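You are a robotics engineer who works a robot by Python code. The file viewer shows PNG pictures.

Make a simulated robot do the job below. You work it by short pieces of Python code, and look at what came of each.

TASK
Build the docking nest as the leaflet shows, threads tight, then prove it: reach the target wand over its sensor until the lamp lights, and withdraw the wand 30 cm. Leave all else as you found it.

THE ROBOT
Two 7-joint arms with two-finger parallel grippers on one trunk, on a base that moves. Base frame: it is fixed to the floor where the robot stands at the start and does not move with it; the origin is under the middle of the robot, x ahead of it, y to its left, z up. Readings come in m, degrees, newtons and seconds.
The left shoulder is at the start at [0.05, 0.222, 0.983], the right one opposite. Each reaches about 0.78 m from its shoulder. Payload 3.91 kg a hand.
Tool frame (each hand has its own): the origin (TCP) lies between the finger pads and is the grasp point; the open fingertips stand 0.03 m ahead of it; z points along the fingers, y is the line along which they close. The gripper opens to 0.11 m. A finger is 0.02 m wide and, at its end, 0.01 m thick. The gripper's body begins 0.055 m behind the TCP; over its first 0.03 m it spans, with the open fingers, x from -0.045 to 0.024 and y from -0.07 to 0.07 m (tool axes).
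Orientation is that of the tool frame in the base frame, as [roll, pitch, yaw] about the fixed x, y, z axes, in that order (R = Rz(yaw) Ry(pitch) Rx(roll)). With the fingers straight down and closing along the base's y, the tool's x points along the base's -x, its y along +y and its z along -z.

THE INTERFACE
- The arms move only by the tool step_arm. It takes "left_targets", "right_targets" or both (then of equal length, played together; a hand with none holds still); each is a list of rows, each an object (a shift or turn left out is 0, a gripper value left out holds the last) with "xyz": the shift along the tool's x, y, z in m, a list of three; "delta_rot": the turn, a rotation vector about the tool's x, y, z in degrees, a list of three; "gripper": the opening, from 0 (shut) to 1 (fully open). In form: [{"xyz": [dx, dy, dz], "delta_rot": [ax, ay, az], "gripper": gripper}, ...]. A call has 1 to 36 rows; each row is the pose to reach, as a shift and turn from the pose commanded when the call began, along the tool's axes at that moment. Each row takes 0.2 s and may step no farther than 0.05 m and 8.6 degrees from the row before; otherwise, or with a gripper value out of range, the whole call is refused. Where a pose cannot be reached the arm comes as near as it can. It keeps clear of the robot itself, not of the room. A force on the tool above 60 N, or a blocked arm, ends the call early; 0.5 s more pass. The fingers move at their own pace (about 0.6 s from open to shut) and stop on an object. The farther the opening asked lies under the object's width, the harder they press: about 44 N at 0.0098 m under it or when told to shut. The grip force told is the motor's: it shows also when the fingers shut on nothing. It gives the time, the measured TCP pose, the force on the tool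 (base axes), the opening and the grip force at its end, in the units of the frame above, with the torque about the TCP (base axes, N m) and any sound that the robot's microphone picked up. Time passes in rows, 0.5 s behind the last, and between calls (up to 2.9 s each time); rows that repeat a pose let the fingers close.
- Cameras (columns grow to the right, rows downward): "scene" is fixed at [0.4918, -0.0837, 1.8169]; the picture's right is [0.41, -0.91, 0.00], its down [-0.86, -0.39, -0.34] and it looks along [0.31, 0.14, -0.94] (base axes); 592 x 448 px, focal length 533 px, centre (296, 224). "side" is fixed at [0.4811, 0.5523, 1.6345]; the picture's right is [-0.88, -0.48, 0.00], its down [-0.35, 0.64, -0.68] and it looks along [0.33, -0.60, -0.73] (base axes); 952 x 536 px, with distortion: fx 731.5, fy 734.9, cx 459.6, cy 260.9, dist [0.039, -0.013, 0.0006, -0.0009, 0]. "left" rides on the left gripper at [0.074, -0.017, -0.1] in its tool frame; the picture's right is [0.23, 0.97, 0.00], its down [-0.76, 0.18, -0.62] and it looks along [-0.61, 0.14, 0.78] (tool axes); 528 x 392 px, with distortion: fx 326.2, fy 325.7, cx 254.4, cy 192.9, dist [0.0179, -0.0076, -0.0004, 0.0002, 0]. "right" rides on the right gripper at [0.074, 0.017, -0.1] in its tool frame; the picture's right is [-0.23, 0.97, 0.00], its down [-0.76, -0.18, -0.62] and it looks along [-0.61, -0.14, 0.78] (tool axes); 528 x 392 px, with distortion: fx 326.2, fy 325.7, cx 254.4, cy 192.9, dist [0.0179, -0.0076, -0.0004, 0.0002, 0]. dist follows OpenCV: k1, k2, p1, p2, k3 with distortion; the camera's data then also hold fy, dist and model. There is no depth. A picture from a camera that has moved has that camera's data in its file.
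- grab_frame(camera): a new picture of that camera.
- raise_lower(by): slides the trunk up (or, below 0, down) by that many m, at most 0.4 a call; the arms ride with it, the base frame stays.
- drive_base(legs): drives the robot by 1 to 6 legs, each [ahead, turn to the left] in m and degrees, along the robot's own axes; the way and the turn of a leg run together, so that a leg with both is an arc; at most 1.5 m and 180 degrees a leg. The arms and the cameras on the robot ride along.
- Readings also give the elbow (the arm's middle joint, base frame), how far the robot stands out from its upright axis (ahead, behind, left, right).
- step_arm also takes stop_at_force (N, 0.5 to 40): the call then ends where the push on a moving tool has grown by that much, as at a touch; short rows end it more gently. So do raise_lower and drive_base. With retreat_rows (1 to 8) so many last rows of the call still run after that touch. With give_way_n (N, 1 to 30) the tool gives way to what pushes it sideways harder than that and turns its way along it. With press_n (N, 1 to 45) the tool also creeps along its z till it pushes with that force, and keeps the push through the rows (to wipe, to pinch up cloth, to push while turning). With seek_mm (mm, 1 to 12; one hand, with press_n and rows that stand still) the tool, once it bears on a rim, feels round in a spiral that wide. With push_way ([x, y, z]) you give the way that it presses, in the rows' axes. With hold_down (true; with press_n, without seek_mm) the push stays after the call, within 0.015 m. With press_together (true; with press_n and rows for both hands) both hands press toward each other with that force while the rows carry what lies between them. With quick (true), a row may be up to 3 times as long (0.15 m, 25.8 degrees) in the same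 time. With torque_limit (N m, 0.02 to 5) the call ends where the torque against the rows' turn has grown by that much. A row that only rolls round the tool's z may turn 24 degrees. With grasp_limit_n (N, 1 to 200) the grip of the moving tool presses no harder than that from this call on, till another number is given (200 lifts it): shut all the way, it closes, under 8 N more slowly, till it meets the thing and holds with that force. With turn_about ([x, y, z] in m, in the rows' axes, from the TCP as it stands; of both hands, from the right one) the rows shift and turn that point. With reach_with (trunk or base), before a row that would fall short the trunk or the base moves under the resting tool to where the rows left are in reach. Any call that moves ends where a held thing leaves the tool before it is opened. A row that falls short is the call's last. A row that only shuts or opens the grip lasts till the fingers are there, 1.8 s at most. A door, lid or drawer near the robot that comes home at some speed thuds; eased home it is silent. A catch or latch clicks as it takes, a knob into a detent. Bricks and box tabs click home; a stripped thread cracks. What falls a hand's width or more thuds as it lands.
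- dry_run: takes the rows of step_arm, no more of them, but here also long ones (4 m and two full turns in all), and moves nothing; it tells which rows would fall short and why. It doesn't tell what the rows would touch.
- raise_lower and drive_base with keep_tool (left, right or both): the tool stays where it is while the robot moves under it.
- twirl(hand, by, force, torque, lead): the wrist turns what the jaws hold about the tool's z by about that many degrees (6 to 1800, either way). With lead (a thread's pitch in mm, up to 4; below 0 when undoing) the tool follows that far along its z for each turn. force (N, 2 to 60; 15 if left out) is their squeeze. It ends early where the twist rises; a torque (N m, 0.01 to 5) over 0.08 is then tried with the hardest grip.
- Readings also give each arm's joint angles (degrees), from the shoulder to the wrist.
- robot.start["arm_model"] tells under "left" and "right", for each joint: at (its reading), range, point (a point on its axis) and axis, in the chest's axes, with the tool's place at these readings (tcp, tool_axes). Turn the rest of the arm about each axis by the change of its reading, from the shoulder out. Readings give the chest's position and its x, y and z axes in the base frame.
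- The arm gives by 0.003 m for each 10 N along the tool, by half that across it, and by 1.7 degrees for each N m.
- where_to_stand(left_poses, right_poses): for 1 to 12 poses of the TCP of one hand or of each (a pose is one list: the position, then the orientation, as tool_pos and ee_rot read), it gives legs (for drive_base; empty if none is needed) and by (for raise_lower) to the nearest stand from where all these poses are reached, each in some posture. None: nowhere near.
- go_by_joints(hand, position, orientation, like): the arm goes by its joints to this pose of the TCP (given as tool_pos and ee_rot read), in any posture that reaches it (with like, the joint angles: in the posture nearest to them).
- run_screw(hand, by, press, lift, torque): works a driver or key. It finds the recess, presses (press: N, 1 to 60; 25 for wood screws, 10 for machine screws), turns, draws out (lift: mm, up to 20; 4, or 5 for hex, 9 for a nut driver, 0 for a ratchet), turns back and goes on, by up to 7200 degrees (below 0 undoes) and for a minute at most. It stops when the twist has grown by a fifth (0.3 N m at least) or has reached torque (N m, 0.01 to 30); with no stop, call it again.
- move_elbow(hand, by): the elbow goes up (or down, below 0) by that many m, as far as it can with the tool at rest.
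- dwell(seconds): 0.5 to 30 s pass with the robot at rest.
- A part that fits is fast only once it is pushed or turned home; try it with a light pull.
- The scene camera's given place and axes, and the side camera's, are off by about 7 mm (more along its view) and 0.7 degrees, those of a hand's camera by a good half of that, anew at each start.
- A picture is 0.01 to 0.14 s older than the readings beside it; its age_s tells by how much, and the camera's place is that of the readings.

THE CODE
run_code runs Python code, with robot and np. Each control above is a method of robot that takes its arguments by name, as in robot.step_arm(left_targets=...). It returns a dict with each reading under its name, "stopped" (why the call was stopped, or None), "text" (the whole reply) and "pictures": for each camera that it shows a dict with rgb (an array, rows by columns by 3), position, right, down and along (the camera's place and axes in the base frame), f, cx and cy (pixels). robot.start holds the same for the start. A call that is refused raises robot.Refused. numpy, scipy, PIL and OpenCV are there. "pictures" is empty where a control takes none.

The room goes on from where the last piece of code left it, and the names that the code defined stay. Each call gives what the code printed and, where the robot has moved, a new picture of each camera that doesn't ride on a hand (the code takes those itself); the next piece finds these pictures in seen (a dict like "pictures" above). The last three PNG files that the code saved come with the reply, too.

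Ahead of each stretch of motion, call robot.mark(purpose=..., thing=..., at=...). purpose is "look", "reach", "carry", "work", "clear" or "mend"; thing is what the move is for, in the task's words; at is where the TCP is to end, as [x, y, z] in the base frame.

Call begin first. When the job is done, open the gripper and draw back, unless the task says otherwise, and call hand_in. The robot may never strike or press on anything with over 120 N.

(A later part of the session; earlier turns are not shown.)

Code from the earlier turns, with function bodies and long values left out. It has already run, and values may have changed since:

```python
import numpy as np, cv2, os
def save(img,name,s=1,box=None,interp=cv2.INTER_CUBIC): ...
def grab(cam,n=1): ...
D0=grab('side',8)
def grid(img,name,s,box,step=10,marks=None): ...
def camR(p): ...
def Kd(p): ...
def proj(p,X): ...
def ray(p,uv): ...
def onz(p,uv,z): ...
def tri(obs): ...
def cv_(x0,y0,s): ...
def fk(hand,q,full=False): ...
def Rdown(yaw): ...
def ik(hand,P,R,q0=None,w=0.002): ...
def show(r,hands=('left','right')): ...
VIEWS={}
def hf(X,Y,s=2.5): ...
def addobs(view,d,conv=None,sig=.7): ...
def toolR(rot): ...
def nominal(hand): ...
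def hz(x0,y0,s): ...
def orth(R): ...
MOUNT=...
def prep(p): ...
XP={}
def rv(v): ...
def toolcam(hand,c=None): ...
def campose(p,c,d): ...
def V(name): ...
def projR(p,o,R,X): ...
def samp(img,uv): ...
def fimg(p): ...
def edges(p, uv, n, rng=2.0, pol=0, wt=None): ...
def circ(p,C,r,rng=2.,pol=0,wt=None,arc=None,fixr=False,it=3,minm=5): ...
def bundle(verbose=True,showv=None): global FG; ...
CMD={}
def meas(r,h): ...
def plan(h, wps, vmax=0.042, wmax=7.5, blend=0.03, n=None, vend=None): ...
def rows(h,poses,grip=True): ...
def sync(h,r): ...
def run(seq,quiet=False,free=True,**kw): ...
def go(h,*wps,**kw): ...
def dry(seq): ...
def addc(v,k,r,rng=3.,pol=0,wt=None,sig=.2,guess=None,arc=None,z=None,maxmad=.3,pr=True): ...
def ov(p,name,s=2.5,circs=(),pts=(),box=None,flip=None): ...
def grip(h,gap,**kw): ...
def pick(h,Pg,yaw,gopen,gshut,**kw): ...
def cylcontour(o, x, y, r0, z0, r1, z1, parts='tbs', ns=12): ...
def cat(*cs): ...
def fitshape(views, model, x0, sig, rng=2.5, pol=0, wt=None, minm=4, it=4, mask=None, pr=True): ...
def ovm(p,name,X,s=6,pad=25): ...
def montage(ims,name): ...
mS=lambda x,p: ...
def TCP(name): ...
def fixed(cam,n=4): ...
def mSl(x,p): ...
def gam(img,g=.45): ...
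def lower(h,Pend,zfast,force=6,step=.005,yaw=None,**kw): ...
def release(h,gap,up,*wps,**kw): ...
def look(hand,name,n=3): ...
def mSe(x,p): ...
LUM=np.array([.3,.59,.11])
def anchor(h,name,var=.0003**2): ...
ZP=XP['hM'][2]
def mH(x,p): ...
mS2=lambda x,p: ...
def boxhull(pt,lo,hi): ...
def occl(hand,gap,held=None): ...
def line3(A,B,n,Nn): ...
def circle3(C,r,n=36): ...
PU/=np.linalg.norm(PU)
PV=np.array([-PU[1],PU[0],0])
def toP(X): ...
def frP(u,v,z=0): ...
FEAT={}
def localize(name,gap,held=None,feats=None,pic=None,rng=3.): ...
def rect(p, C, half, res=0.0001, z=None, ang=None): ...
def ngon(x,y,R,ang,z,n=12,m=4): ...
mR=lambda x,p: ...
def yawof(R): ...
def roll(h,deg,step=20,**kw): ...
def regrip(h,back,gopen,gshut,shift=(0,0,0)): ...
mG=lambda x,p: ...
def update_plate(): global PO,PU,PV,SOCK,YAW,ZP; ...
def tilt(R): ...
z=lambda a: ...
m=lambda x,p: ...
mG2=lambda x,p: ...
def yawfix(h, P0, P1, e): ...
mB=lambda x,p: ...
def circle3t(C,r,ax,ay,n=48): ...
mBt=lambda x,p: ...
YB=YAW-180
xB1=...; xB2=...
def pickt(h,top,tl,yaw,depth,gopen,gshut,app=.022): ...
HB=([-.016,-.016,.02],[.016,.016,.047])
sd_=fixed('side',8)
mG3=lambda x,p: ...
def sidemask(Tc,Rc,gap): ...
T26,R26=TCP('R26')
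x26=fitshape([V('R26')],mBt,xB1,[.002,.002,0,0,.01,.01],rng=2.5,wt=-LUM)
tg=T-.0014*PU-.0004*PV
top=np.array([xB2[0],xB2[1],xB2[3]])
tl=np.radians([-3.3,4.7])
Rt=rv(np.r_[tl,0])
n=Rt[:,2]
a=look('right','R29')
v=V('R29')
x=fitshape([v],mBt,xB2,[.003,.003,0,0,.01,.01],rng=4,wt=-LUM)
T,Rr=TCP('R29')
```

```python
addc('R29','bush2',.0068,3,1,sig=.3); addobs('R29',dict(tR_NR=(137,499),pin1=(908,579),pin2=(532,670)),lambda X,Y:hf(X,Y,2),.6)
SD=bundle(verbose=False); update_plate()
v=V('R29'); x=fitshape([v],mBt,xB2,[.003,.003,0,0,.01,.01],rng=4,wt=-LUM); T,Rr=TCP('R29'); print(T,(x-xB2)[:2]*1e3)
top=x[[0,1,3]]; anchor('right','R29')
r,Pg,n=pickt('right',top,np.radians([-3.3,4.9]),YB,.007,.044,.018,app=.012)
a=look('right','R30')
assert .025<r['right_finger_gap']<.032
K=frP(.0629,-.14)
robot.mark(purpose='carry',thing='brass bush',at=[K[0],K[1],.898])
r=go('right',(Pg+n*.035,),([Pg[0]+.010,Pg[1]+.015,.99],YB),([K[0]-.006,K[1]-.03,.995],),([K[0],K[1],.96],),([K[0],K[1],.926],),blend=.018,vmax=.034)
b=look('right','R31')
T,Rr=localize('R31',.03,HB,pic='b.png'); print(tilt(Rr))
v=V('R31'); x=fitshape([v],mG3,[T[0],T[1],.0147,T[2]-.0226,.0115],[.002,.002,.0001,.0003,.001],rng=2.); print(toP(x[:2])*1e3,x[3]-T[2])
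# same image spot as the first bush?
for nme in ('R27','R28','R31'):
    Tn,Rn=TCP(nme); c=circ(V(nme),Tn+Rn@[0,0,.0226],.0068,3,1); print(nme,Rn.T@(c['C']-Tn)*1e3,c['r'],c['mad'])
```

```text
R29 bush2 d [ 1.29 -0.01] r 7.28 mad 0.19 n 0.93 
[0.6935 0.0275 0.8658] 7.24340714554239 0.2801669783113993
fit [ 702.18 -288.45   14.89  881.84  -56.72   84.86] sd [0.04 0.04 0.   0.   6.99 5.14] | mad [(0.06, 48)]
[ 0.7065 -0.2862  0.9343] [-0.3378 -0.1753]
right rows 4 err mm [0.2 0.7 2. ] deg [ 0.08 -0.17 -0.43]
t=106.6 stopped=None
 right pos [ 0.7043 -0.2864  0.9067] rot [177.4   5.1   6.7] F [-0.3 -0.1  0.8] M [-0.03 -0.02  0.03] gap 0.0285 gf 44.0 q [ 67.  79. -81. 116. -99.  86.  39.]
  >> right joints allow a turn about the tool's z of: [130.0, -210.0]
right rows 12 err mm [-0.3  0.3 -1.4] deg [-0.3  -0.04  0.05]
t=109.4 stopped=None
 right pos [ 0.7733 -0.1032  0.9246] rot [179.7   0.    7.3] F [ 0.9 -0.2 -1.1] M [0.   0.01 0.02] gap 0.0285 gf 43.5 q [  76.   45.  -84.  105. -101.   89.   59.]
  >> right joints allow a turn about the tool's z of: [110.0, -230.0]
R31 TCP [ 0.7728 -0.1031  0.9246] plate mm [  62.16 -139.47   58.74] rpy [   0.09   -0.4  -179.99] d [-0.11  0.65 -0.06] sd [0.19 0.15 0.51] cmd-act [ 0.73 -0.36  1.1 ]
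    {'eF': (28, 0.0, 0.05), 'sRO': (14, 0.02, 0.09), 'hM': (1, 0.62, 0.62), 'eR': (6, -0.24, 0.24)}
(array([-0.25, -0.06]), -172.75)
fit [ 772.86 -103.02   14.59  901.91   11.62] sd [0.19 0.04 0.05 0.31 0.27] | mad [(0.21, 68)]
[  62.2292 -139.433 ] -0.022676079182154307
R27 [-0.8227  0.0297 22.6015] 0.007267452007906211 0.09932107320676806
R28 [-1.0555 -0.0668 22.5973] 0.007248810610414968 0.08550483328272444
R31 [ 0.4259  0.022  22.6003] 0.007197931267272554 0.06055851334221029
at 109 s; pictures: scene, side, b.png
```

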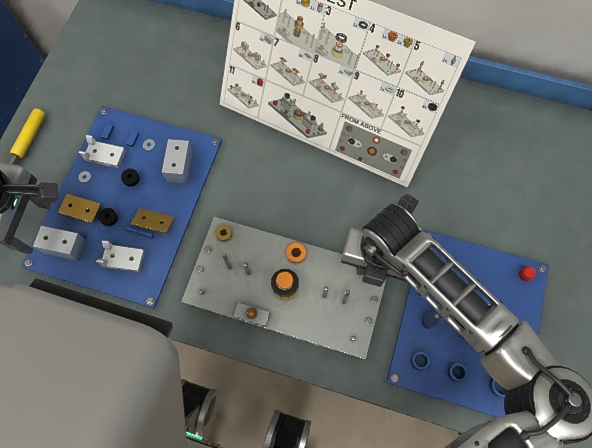

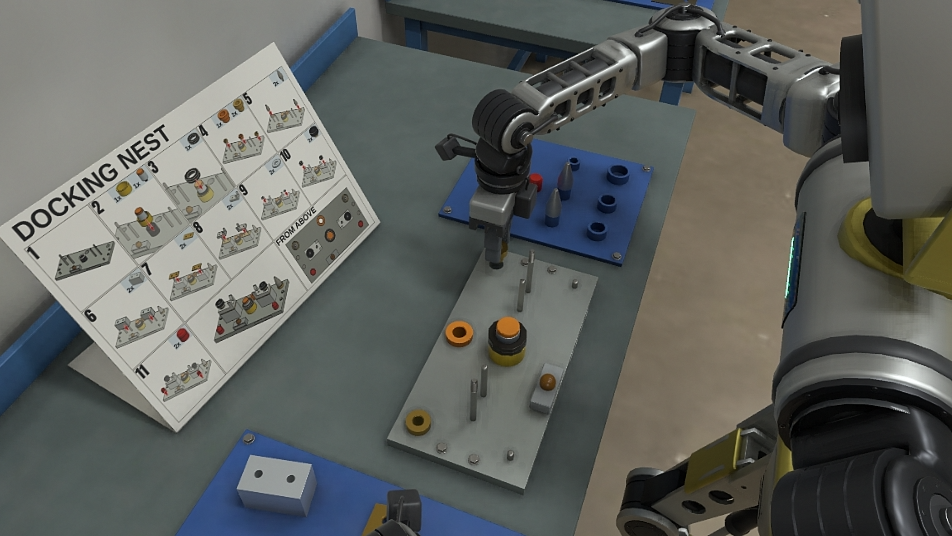

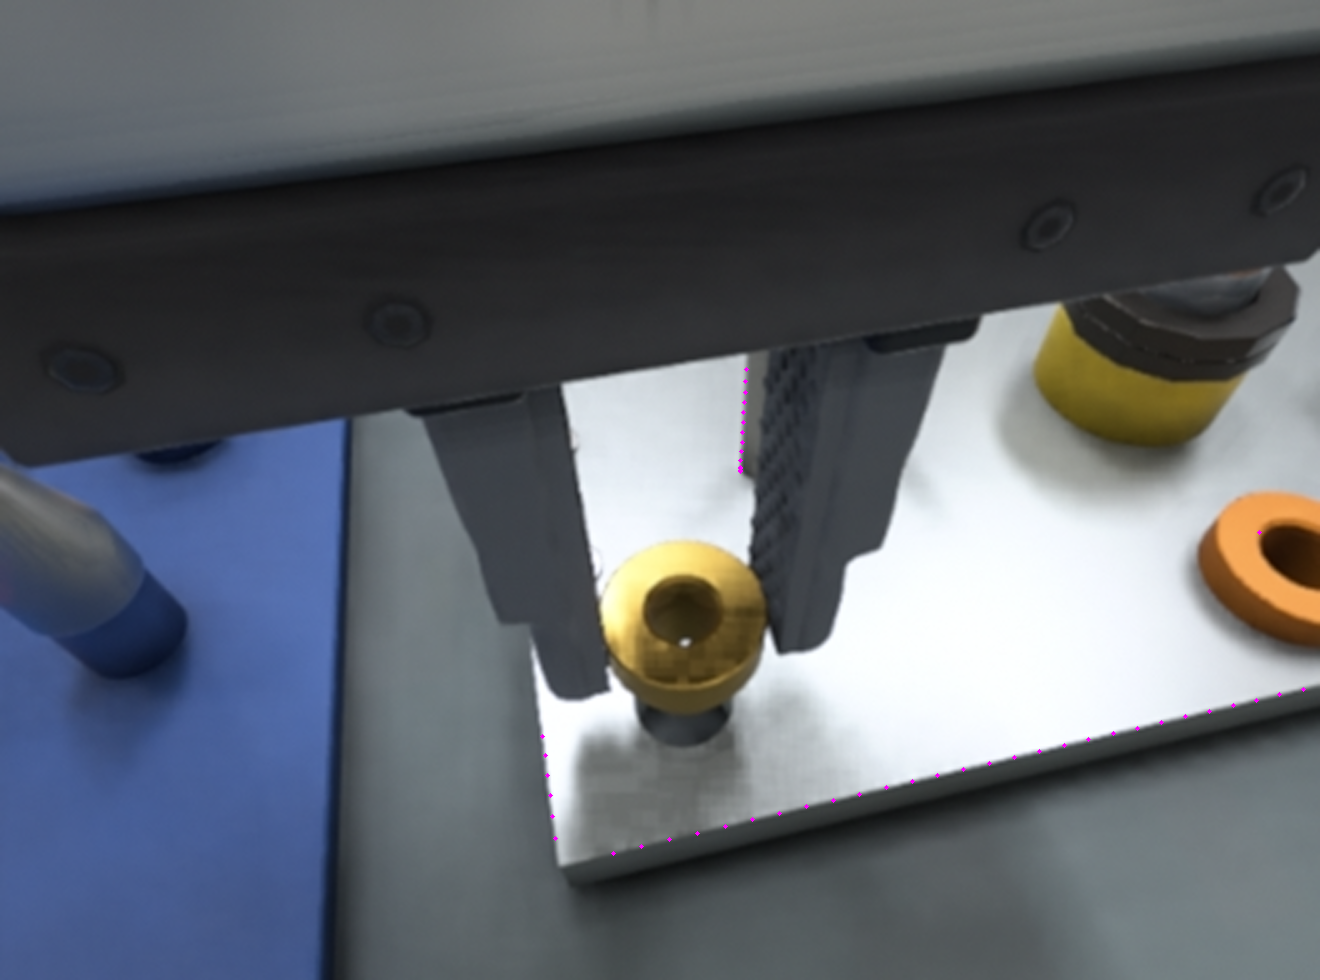

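```python
for k in ('hM','hL','hR'): FEAT.pop(k)
anchor('right','R31')
tg=T+.0006*PU-.0005*PV; tg[2]=.888
robot.mark(purpose='work',thing='brass bush',at=[tg[0],tg[1],.899])
r=lower('right',tg,1,force=15,step=.004,yaw=YB)
b=look('right','R32'); T,Rr=localize('R32',.03,HB,pic='b.png')
# pin profile from the views so far
montage([cv2.resize(np.ascontiguousarray(gam(VIEWS['R31']['rgb'][::-1,::-1],.7)[170:290,0:100]),None,fx=7,fy=7,interpolation=cv2.INTER_CUBIC),cv2.resize(gam(D0['rgb'],.7)[155:235,535:585],None,fx=11,fy=11,interpolation=cv2.INTER_CUBIC)],'a.png')
```

```text
right rows 10 err mm [ 0.1  0.9 10.6] deg [ 0.01 -0.1  -0.25]
t=112.1 stopped=stopped in row 10 (right hand): the force on the tool changed by as much as was asked; the commanded pose now lies on the row's line, as far along as the tool got
 right pos [ 0.7736 -0.1026  0.8986] rot [-180.    -0.1    7. ] F [-0.5 -0.8  0.7] M [ 0.01 -0.05  0.01] gap 0.0285 gf 43.5 q [  73.   45.  -85.  104. -103.   86.   58.]
  >> right joints allow a turn about the tool's z of: [110.0, -230.0] | stopped in row 10 (right hand): the force on the tool changed by as much as was asked; the commanded pose now lies on the row's line, as far along as the tool got
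R32 TCP [ 0.7733 -0.1031  0.8982] plate mm [  62.63 -139.62   32.34] rpy [ -0.18  -0.02 179.81] d [ 0.01 -0.62 -0.44] sd [0.18 0.15 0.42] cmd-act [ 0.17 -0.34  0.41]
    {'eF': (25, -0.01, 0.07), 'sRO': (11, 0.23, 0.23), 'eR': (5, -0.12, 0.12)}
at 112 s; pictures: scene, side, b.png, a.png
```

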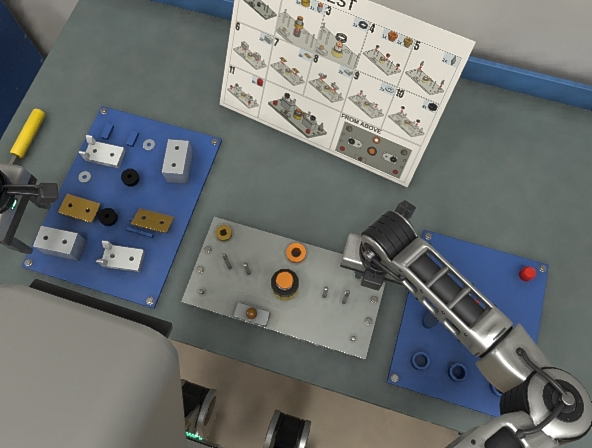

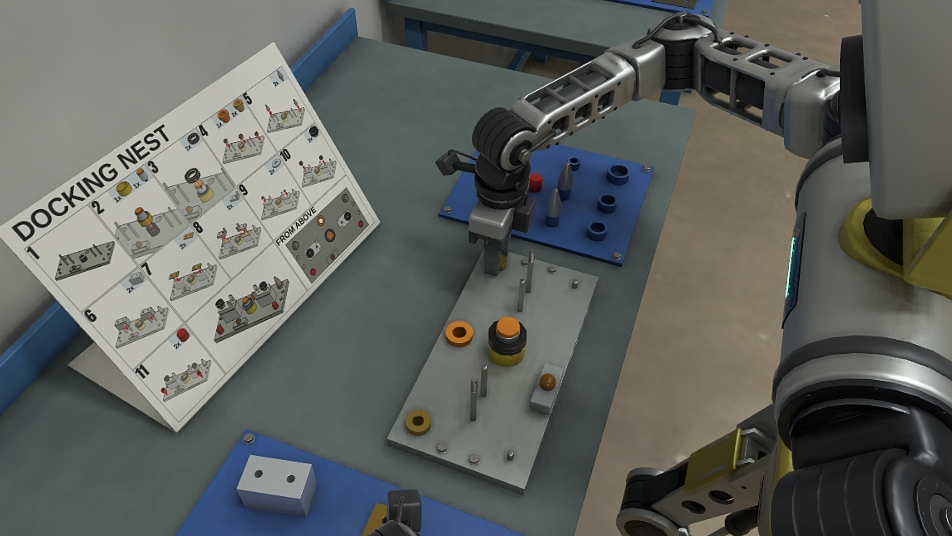

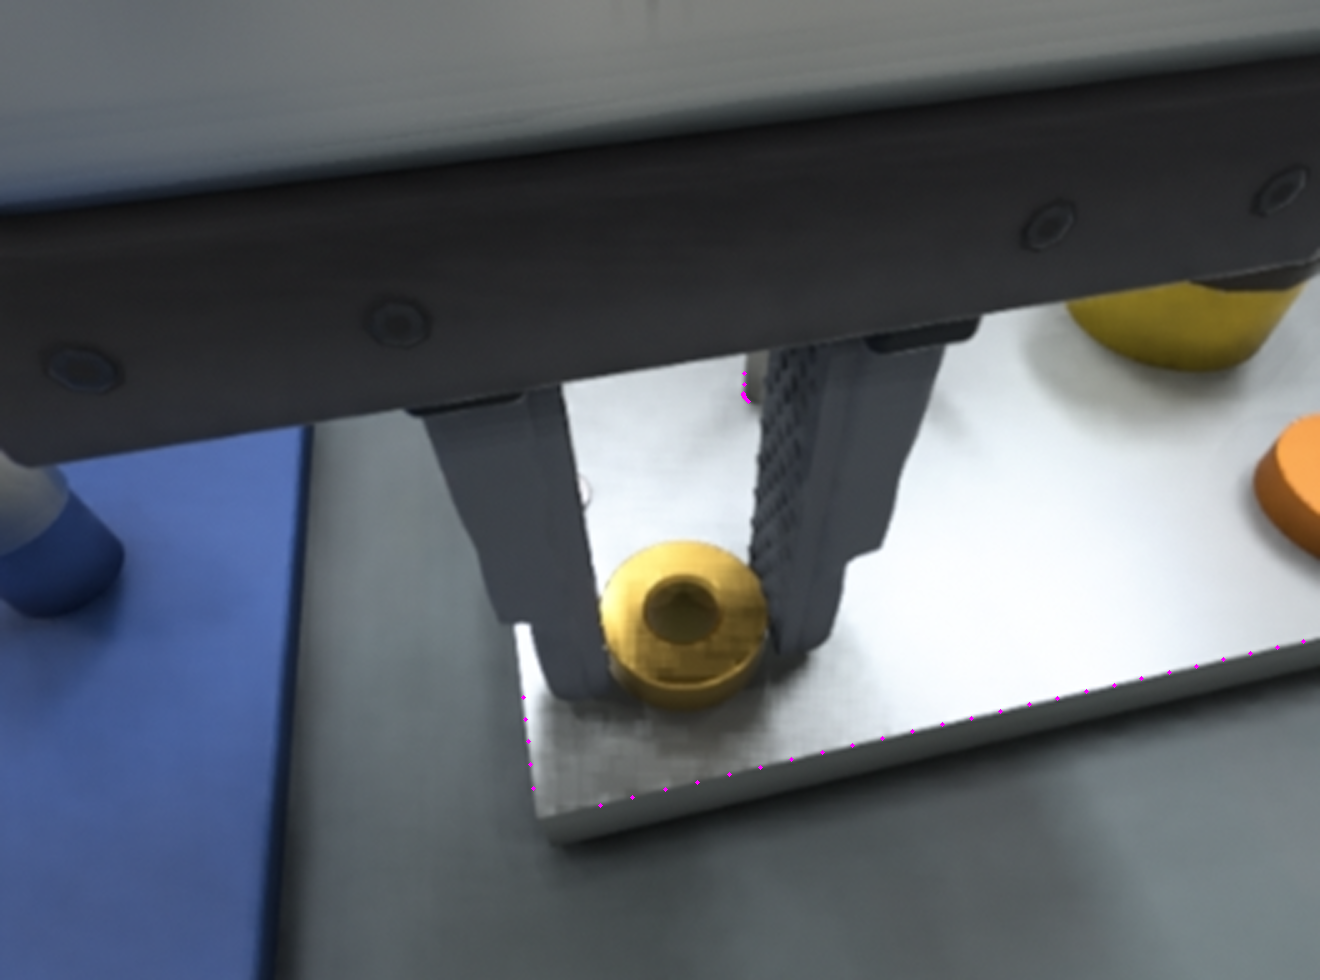

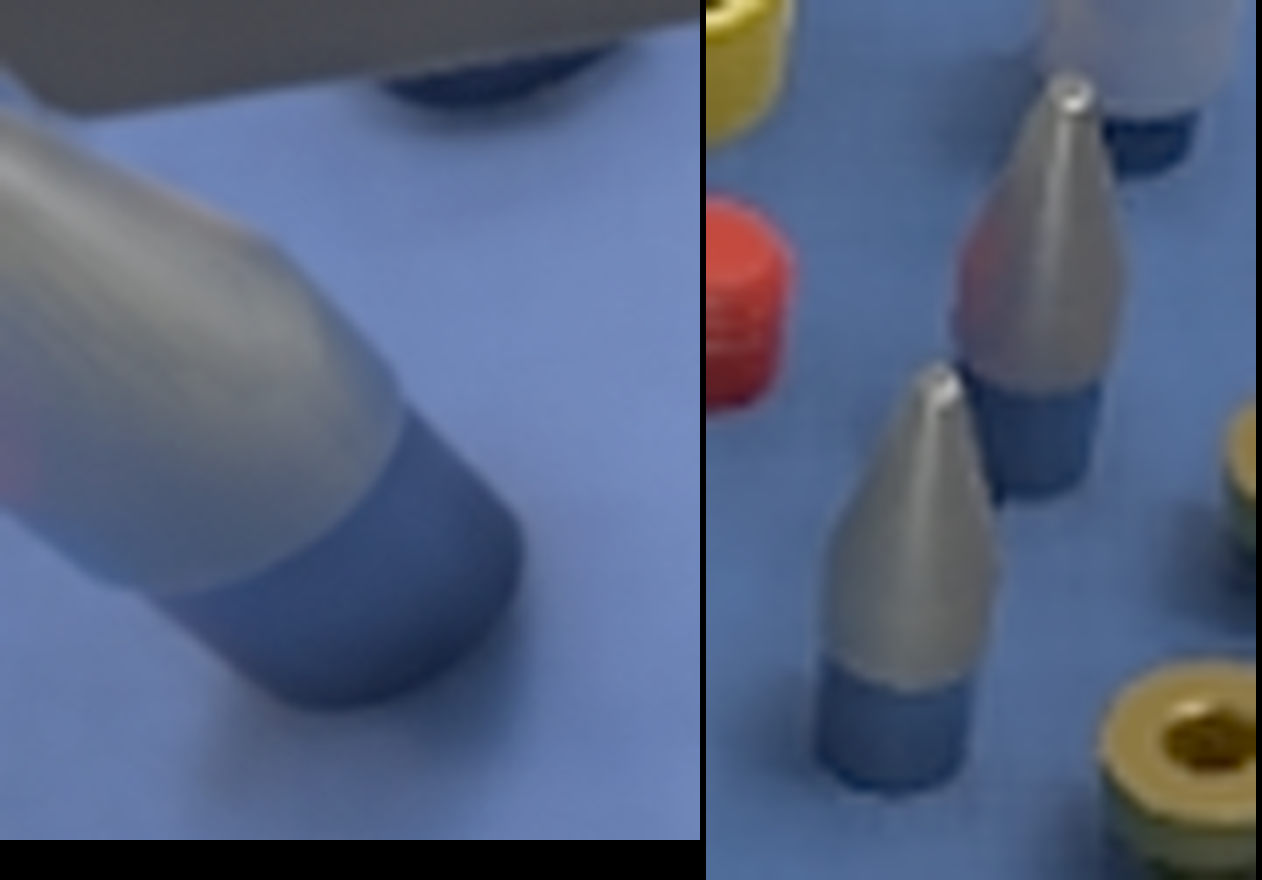

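```python
def mP(x,p):
    o=p['position']; return cat(cylcontour(o,x[0],x[1],x[2],x[3],x[2],x[4],'bs',ns=8),cylcontour(o,x[0],x[1],x[2],x[4],x[5],x[6],'s',ns=16))
for k,ns in (('pin1',('D0','R31','R29')),('pin2',('D0','R7','R6'))):
    Q=XP[k]; vs=[V(n) for n in ns]
    x=fitshape(vs,mP,[Q[0],Q[1],.012,.879,.893,.003,Q[2]],[.001,.001,.001,.003,.003,.001,0],rng=2.5,minm=2); print(k,Q)
    montage([ovm(p,None,mP(x,p)[0],9 if n=='D0' else 5,10) for p,n in zip(vs,ns)],'a.png' if k=='pin1' else 'b.png')
    if k=='pin1': xP1=x
    else: xP2=x
```

```text
fit [ 741.39 -228.69   11.87  879.73  894.08    2.92  924.86] sd [0.02 0.02 0.02 0.06 0.19 0.05 0.  ] | mad [(0.13, 74), (0.12, 50), (0.18, 73)]
pin1 [ 0.7409 -0.2283  0.9249]
fit [ 749.39 -293.11   11.83  879.87  893.16    3.11  924.83] sd [0.05 0.05 0.03 0.12 0.26 0.05 0.  ] | mad [(0.13, 73), (0.17, 78), (0.55, 61)]
pin2 [ 0.7491 -0.2928  0.9248]
at 112 s; pictures: a.png, b.png
```

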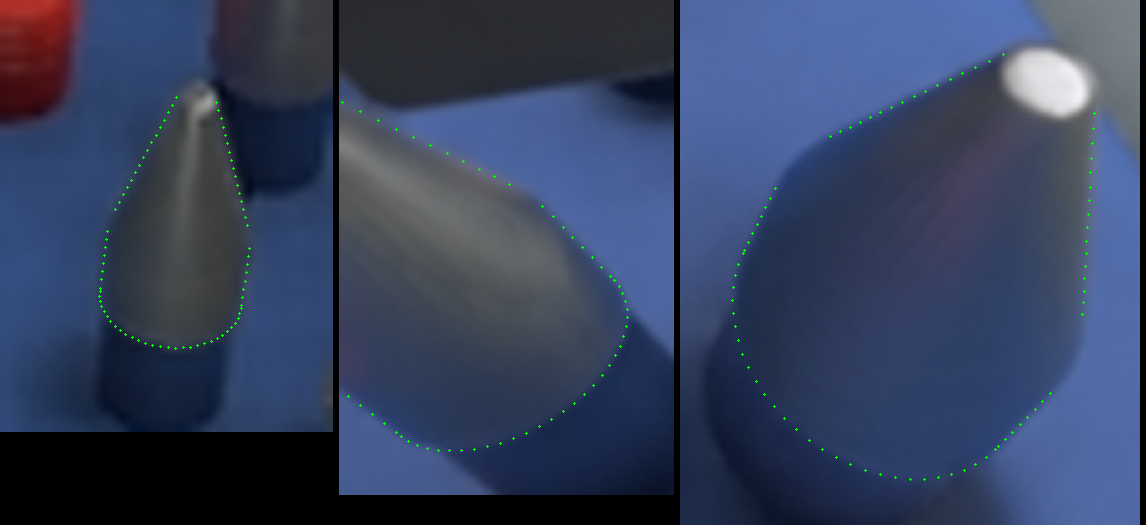

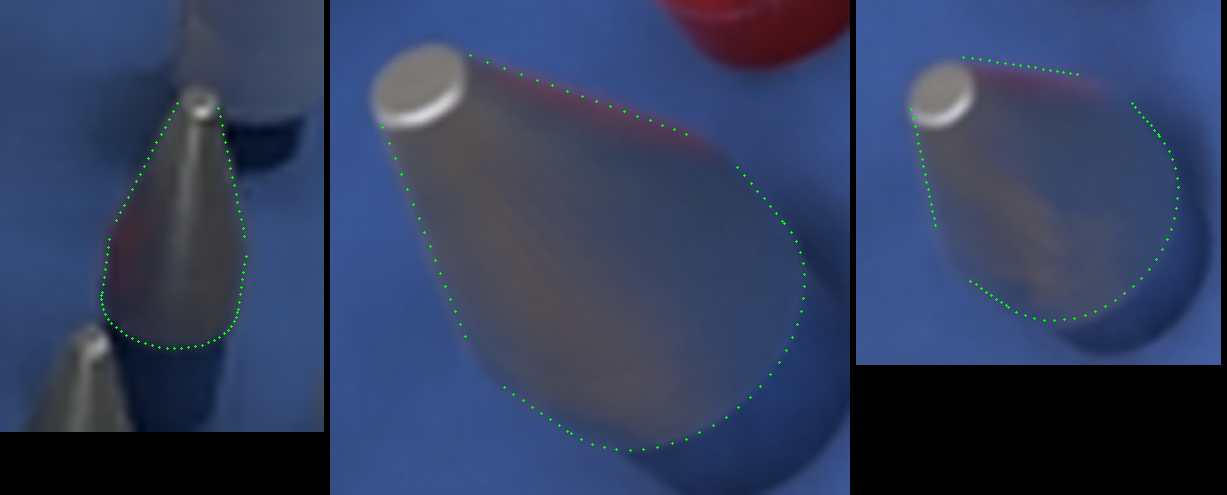

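```python
anchor('right','R32')
Q=xP1
robot.mark(purpose='reach',thing='cone pin',at=[Q[0],Q[1],.9125])
r=release('right',.041,.06,([.765,-.15,.985],YB),([Q[0],Q[1],.985],),([Q[0],Q[1],.955],),blend=.02,vmax=.034)
a=look('right','R33'); save(a['rgb'][::-1,::-1],'a.png',2.5)
T,Rr=localize('R33',.041,feats=['eN','eR','eF','sRO','sRI'])
v=V('R33'); x=fitshape([v],mP,xP1,[.002,.002,0,0,0,0,0],rng=3,minm=2); print((x-xP1)[:2]*1e3)
c=circ(v,[x[0],x[1],.9249],.0029,3); print(c['C'],c['r'])
ovm(v,'b.png',mP(x,v)[0],5)
```

```text
right rows 10 err mm [ 1.1 -1.  -1.5] deg [-0.14  0.28  0.25]
t=114.7 stopped=None
 right pos [ 0.7425 -0.2297  0.9535] rot [179.9   0.3   7.5] F [1.4 0.  0.8] M [ 0.01 -0.02 -0.01] gap 0.0419 gf 0.1 q [ 75.  70. -78. 115. -96.  90.  44.]
  >> right joints allow a turn about the tool's z of: [120.0, -210.0]
R33 TCP [ 0.7425 -0.2295  0.9536] plate mm [  16.13 -261.07   87.78] rpy [  -0.46   -0.24 -179.69] d [ 0.47 -0.48 -0.09] sd [0.26 0.25 0.39] cmd-act [-0.84  0.59  1.05]
    {'sRO': (50, 0.13, 0.13), 'eN': (18, 0.3, 0.3), 'eR': (26, 0.01, 0.06)}
fit [ 741.47 -228.38   11.87  879.73  894.08    2.92  924.86] sd [0.05 0.03 0.   0.   0.   0.   0.  ] | mad [(0.13, 72)]
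[0.0827 0.3072]
[ 0.7411 -0.2284  0.9249] 0.0024098377748393534
at 115 s; pictures: scene, side, a.png, b.png
```

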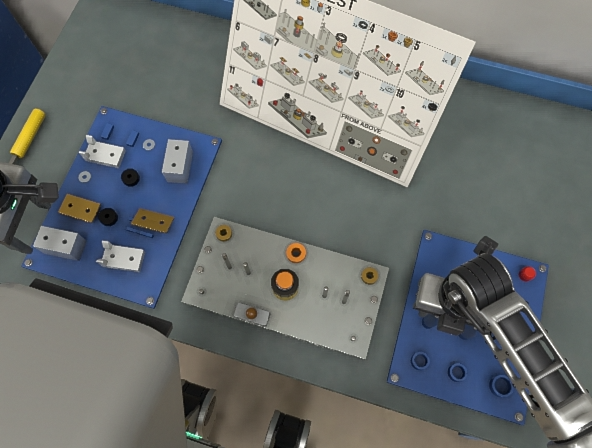

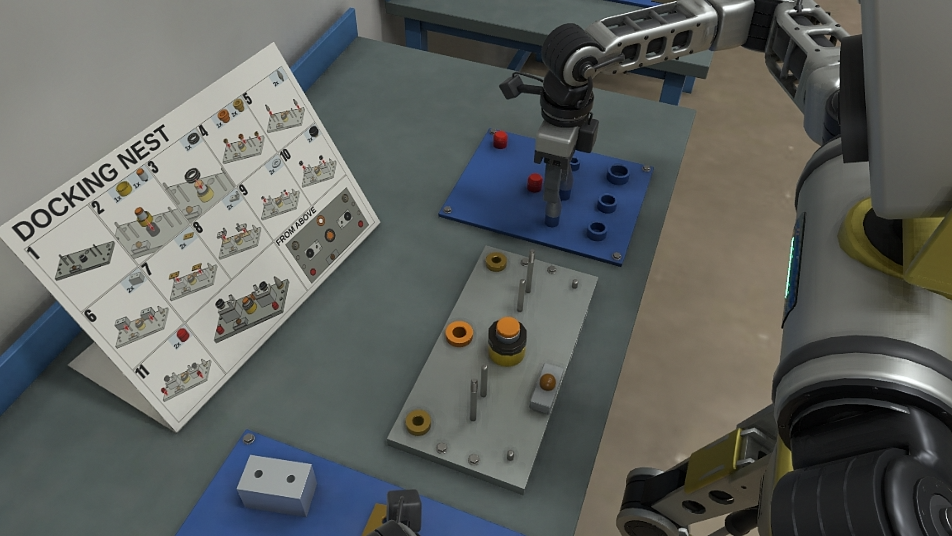

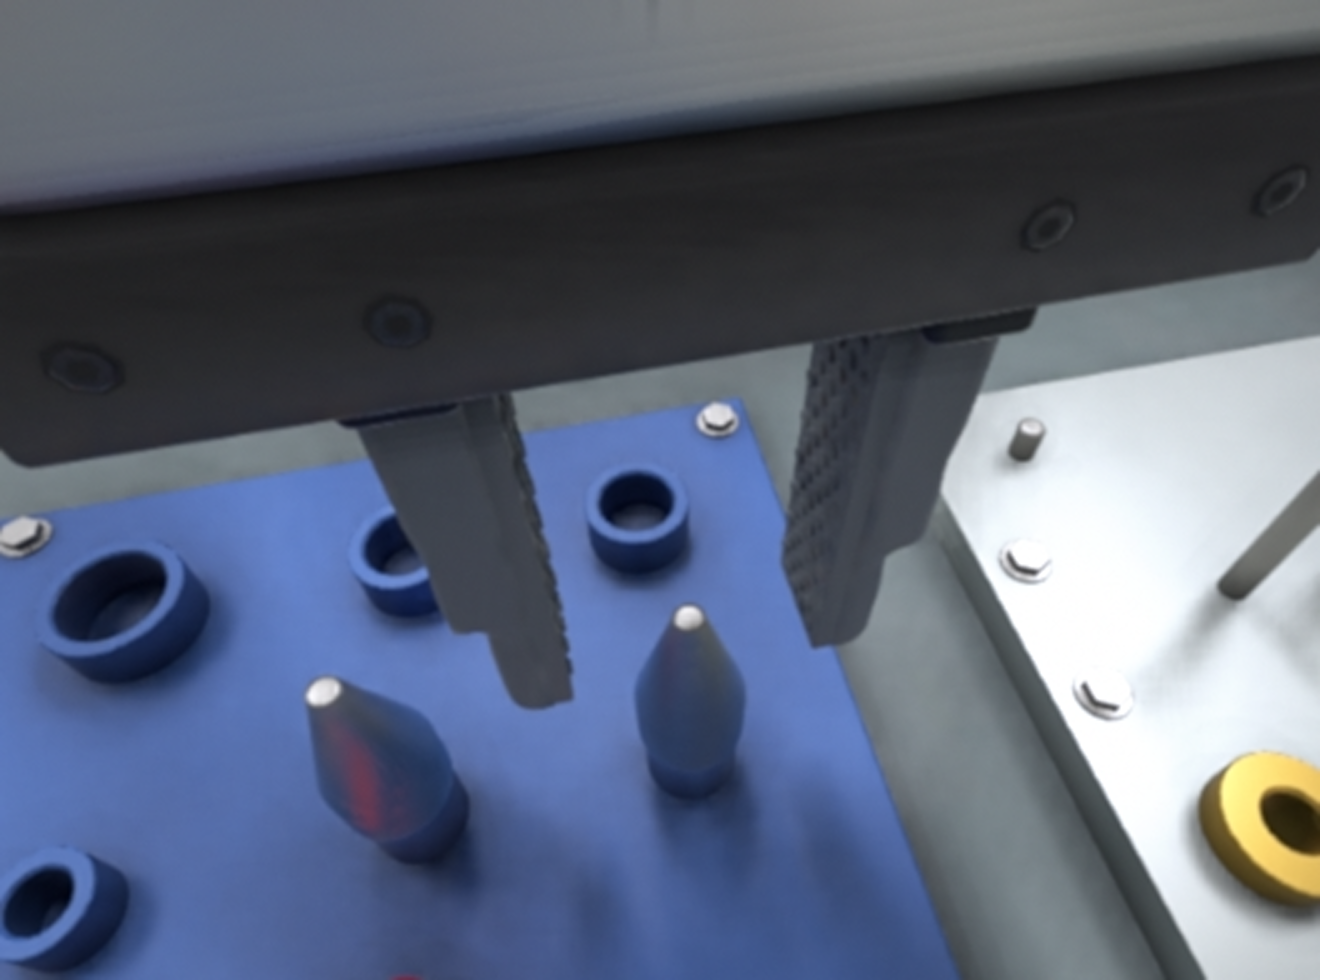

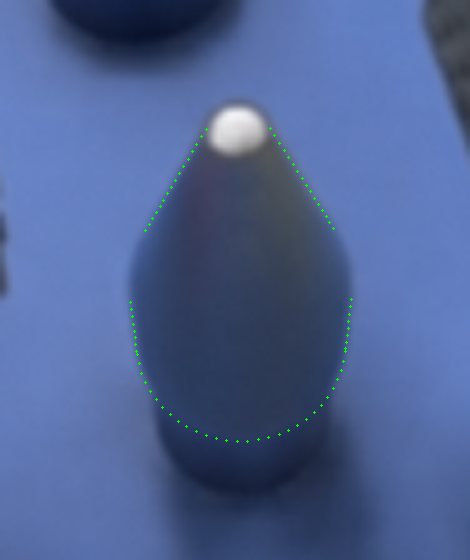

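```python
sd_=fixed('side',8); sc_=fixed('scene',8)
BU={}
for k,vv in (('L',.14),('R',-.14)):
    H=frP(.0629,vv); vs=[sd_,sc_]+([V('R33')] if k=='R' else [])
    xx=fitshape(vs,mG3,[H[0],H[1],.0148,ZP+.009,.009],[.001,.001,.0003,.001,.001],rng=2.,wt=(0,0,1)); BU[k]=xx; print(k,toP(xx[:2])*1e3,xx[3]-ZP)
anchor('right','R33')
Pg=[x[0],x[1],.9125]
robot.mark(purpose='reach',thing='cone pin',at=Pg)
r=pick('right',Pg,YB,.038,.012)
a=look('right','R34'); T34,R34=localize('R34',.024,([-.013,-.013,-.014],[.013,.013,.035]),feats=['eN','eR','eF','sRO','sRI'])
x34=fitshape([V('R34')],mP,x,[.002,.002,0,0,0,0,0],rng=2,minm=2); print('in hand',R34.T@(np.r_[x34[:2],x34[3]]-T34)*1e3)
assert .02<r['right_finger_gap']<.026
K=frP(.0629,.14)
robot.mark(purpose='carry',thing='cone pin',at=[K[0],K[1],.908])
r=go('right',([Pg[0],Pg[1],.965],),([Pg[0]+.015,Pg[1]+.04,1.005],),([.765,-.08,1.01],),([K[0]+.004,K[1]-.03,1.005],),([K[0],K[1],.975],),([K[0],K[1],.938],),blend=.018,vmax=.038)
b=look('right','R35'); HP=([-.013,-.013,-.014],[.013,.013,.055])
T,Rr=localize('R35',.024,HP,pic='b.png'); print(tilt(Rr))
```

```text
fit [738.16 174.09  15.23 875.45   8.31] sd [0.09 0.08 0.09 0.33 0.48] | mad [(0.1, 66), (0.15, 72)]
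L [ 62.743  139.8408] 0.009605934142455586
fit [ 773.86 -102.98   15.06  875.53    8.89] sd [0.05 0.05 0.06 0.14 0.24] | mad [(0.1, 70), (0.19, 71), (0.16, 45)]
R [  63.2291 -139.5244] 0.009682104303450623
right rows 5 err mm [-1.2 -0.4  1.4] deg [-0.   -0.   -0.25]
t=116.2 stopped=None
 right pos [ 0.7403 -0.2288  0.9139] rot [180.   0.   7.] F [0.7 0.2 0.4] M [-0.04  0.04 -0.01] gap 0.0227 gf 44.1 q [  70.   69.  -81.  114. -100.   84.   45.]
  >> right joints allow a turn about the tool's z of: [120.0, -210.0]
R34 TCP [ 0.741  -0.2283  0.9135] plate mm [  14.86 -259.66   47.68] rpy [ -0.13   0.02 179.79] d [ 0.45  0.28 -0.43] sd [0.32 0.29 0.41] cmd-act [ 0.2  -0.21 -0.74]
    {'sRO': (19, 0.15, 0.16), 'eR': (30, -0.04, 0.08)}
fit [ 741.21 -228.25   11.87  879.73  894.08    2.92  924.86] sd [0.05 0.03 0.   0.   0.   0.   0.  ] | mad [(0.28, 73)]
in hand [ 0.1367 -0.0033 33.7992]
right rows 16 err mm [ 0.6 -0.5  0.9] deg [-0.   -0.   -0.02]
t=119.8 stopped=None
 right pos [0.7389 0.1738 0.9389] rot [180.    0.    7.1] F [-1.4  0.2 -1. ] M [0.01 0.   0.  ] gap 0.0227 gf 44.2 q [  81.   -4.  -87.   72. -100.   90.   76.]
  >> right joints allow a turn about the tool's z of: [100.0, -240.0]
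R35 TCP [0.7375 0.1745 0.9386] plate mm [ 62.14 140.3   72.78] rpy [ -0.09  -0.14 179.82] d [-0.32  0.21 -0.49] sd [0.15 0.13 0.31] cmd-act [ 0.93 -0.3  -0.43]
    {'eF': (22, -0.07, 0.12), 'sLI': (61, -0.04, 0.12), 'eL': (9, -0.11, 0.11)}
(array([ 0.09, -0.06]), -172.94)
at 120 s; pictures: scene, side, b.png
```

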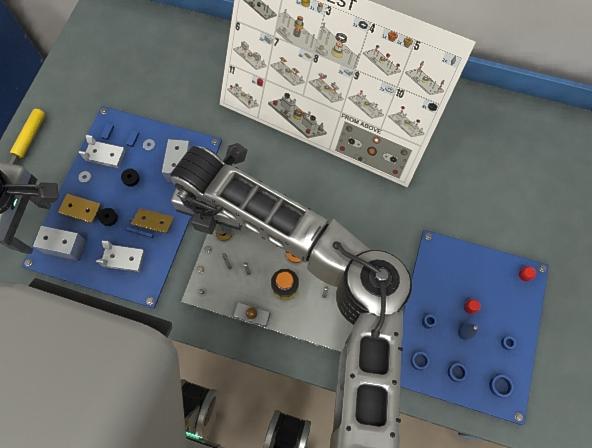

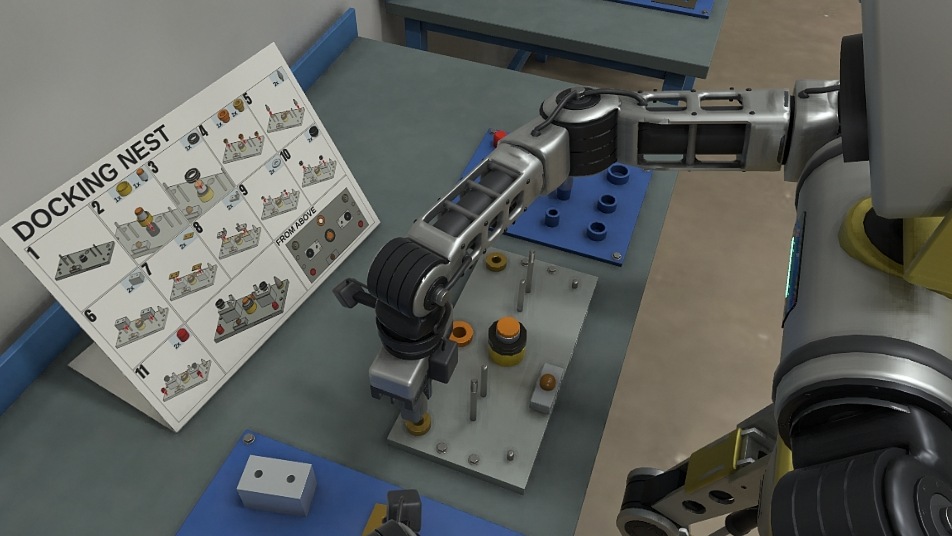

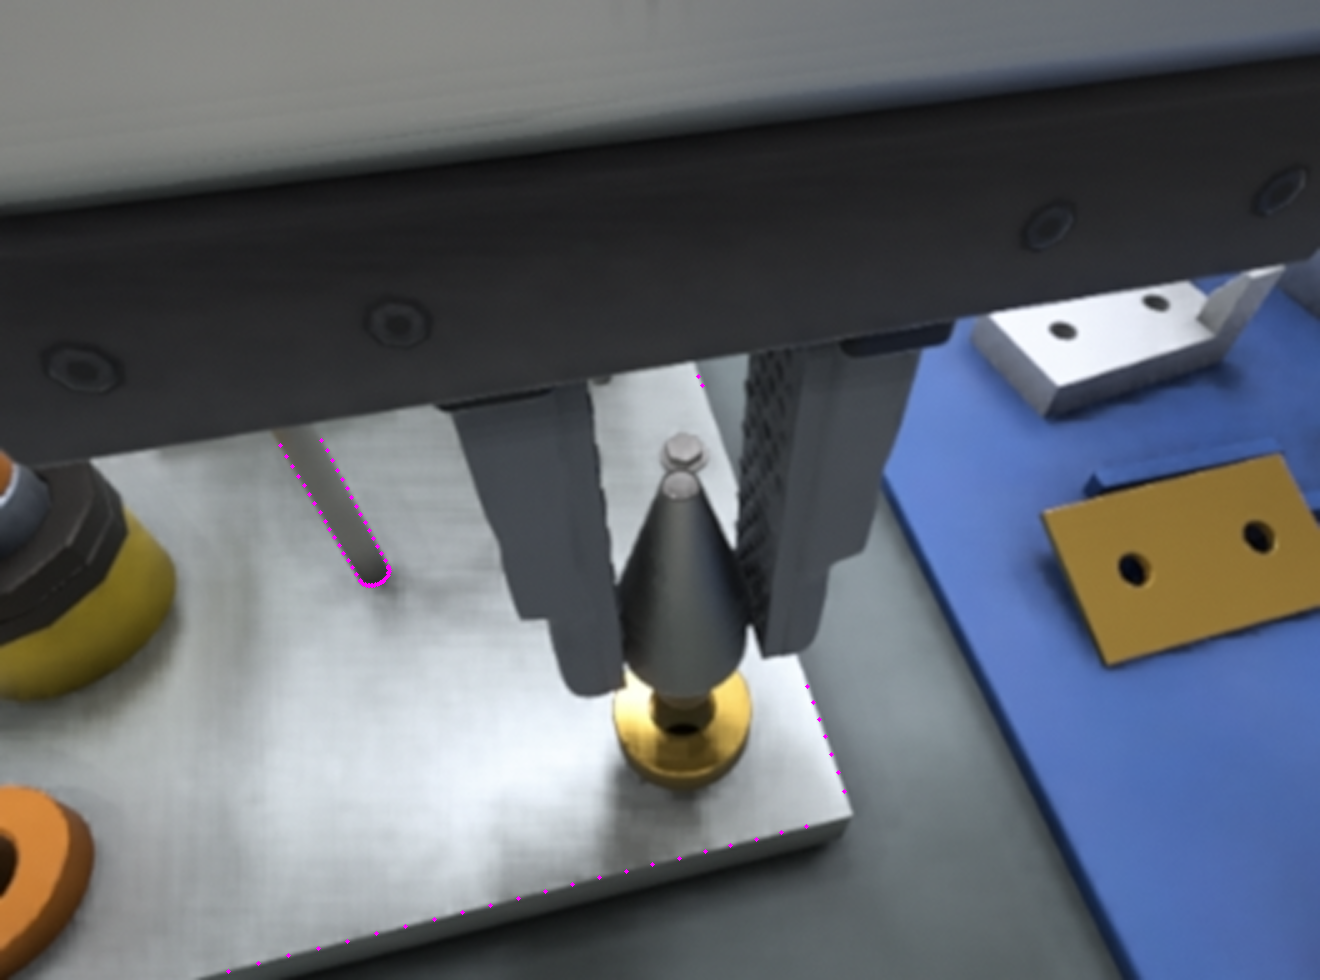

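```python
v=V('R35'); dz=T[2]-T34[2]
x0=np.array(x34)+[T[0]-T34[0],T[1]-T34[1],0,dz,dz,0,dz]
xx=fitshape([v],mP,x0,[.002,.002,0,0,0,0,0],rng=2,minm=3); print('pin',toP(xx[:2])*1e3)
mb=lambda x,p: cylcontour(p['position'],x[0],x[1],x[2],x[3]-x[4],x[2],x[3],'bs',ns=6)
xb=fitshape([v],mb,[BU['L'][0],BU['L'][1],.015,ZP+.0095,.0090],[.002,.002,0,0,0],rng=2); print('bush',toP(xb[:2])*1e3)
anchor('right','R35')
tg=T.copy(); tg[:2]+=BU['L'][:2]-xx[:2]; tg[2]=.897; print((tg-T)*1e3)
assert np.linalg.norm((tg-T)[:2])<.002
robot.mark(purpose='work',thing='cone pin',at=[tg[0],tg[1],.909])
r=lower('right',tg,1,force=15,step=.004,yaw=YB)
b=look('right','R36'); T,Rr=localize('R36',.024,HP,pic='b.png')
```

```text
fit [737.38 174.55  11.87 904.83 919.18   2.92 949.96] sd [0.06 0.03 0.   0.   0.   0.   0.  ] | mad [(0.3, 74)]
pin [ 62.0292 140.3895]
fit [738.02 174.03  15.   875.35   9.  ] sd [0.04 0.04 0.   0.   0.  ] | mad [(0.15, 41)]
bush [ 62.5968 139.7989]
[  0.7773  -0.4543 -41.6296]
right rows 11 err mm [ 1.3  1.6 12. ] deg [-0.    0.   -0.15]
t=122.6 stopped=stopped in row 11 (right hand): the force on the tool changed by as much as was asked; the commanded pose now lies on the row's line, as far along as the tool got
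 right pos [0.7396 0.1756 0.909 ] rot [180.    0.    7.1] F [ 0.  -1.   0.6] M [ 0.   -0.02  0.  ] gap 0.0227 gf 44.0 q [  78.   -5.  -89.   70. -102.   88.   75.]
  >> right joints allow a turn about the tool's z of: [100.0, -240.0] | stopped in row 11 (right hand): the force on the tool changed by as much as was asked; the commanded pose now lies on the row's line, as far along as the tool got
R36 TCP [0.7385 0.1748 0.9092] plate mm [ 63.18 140.53  43.39] rpy [ -0.1   -0.02 179.86] d [-0.72 -0.6  -0.27] sd [0.14 0.13 0.27] cmd-act [-0.23 -0.81 -0.24]
    {'eF': (25, -0.09, 0.11), 'sLI': (43, 0.0, 0.1), 'eL': (5, -0.1, 0.1)}
at 123 s; pictures: scene, side, b.png
```

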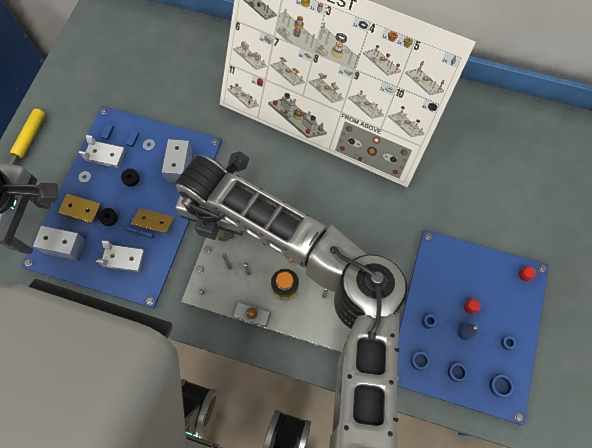

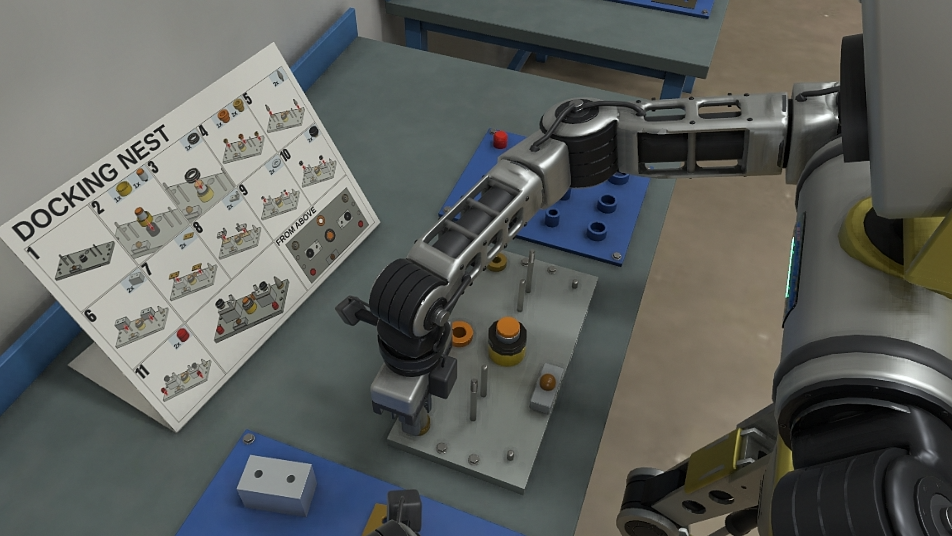

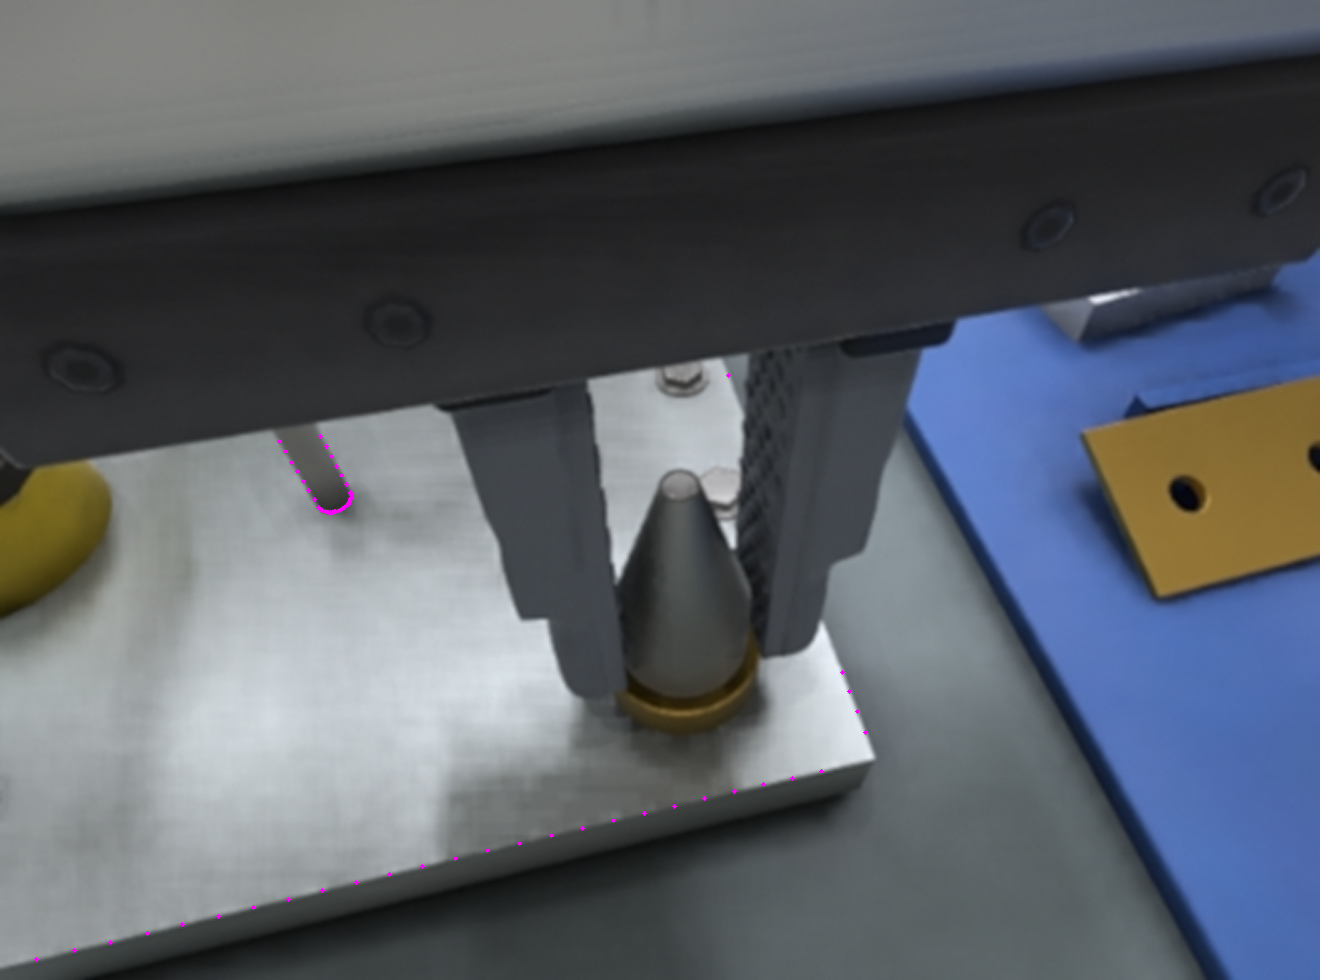

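```python
anchor('right','R36')
Q=xP2
robot.mark(purpose='reach',thing='cone pin',at=[Q[0],Q[1],.9125])
r=release('right',.038,.075,([.75,.10,.998],YB),([.755,-.22,.998],),([Q[0],Q[1],.985],),([Q[0],Q[1],.955],),blend=.02)
a=look('right','R37'); save(a['rgb'][::-1,::-1],'a.png',2)
T,Rr=localize('R37',.038,feats=['eN','eR','eF'])
v=V('R37'); x0=np.array(xP1); x0[:2]=xP2[:2]; x=fitshape([v],mP,x0,[.002,.002,0,0,0,0,0],rng=4,minm=2); print((x-xP2)[:2]*1e3)
c=circ(v,[x[0],x[1],.9249],.0029,3); print(c['C'],c['r'])
ovm(v,'b.png',mP(x,v)[0],5)
```

```text
right rows 17 err mm [ 1.8 -0.5  0.3] deg [ 0.1   0.01 -0.25]
t=126.4 stopped=None
 right pos [ 0.7512 -0.2936  0.9553] rot [-179.9    0.     7. ] F [-0.5  0.   0. ] M [-0.03  0.02  0.03] gap 0.0377 gf 0.0 q [ 74.  77. -78. 110. -94.  88.  32.]
  >> right joints allow a turn about the tool's z of: [140.0, -200.0]
R37 TCP [ 0.7506 -0.2934  0.9546] plate mm [  16.16 -325.44   88.7 ] rpy [ -0.02  -0.01 179.79] d [-0.12 -0.6  -0.34] sd [0.45 0.36 0.43] cmd-act [-0.84  0.14  0.51]
    {'eN': (16, 0.05, 0.07), 'eR': (28, 0.07, 0.07)}
fit [ 749.25 -292.9    11.87  879.73  894.08    2.92  924.86] sd [0.04 0.03 0.   0.   0.   0.   0.  ] | mad [(0.08, 70)]
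[-0.1383  0.2129]
[ 0.749  -0.2929  0.9249] 0.0024747079208392708
at 126 s; pictures: scene, side, a.png, b.png
```

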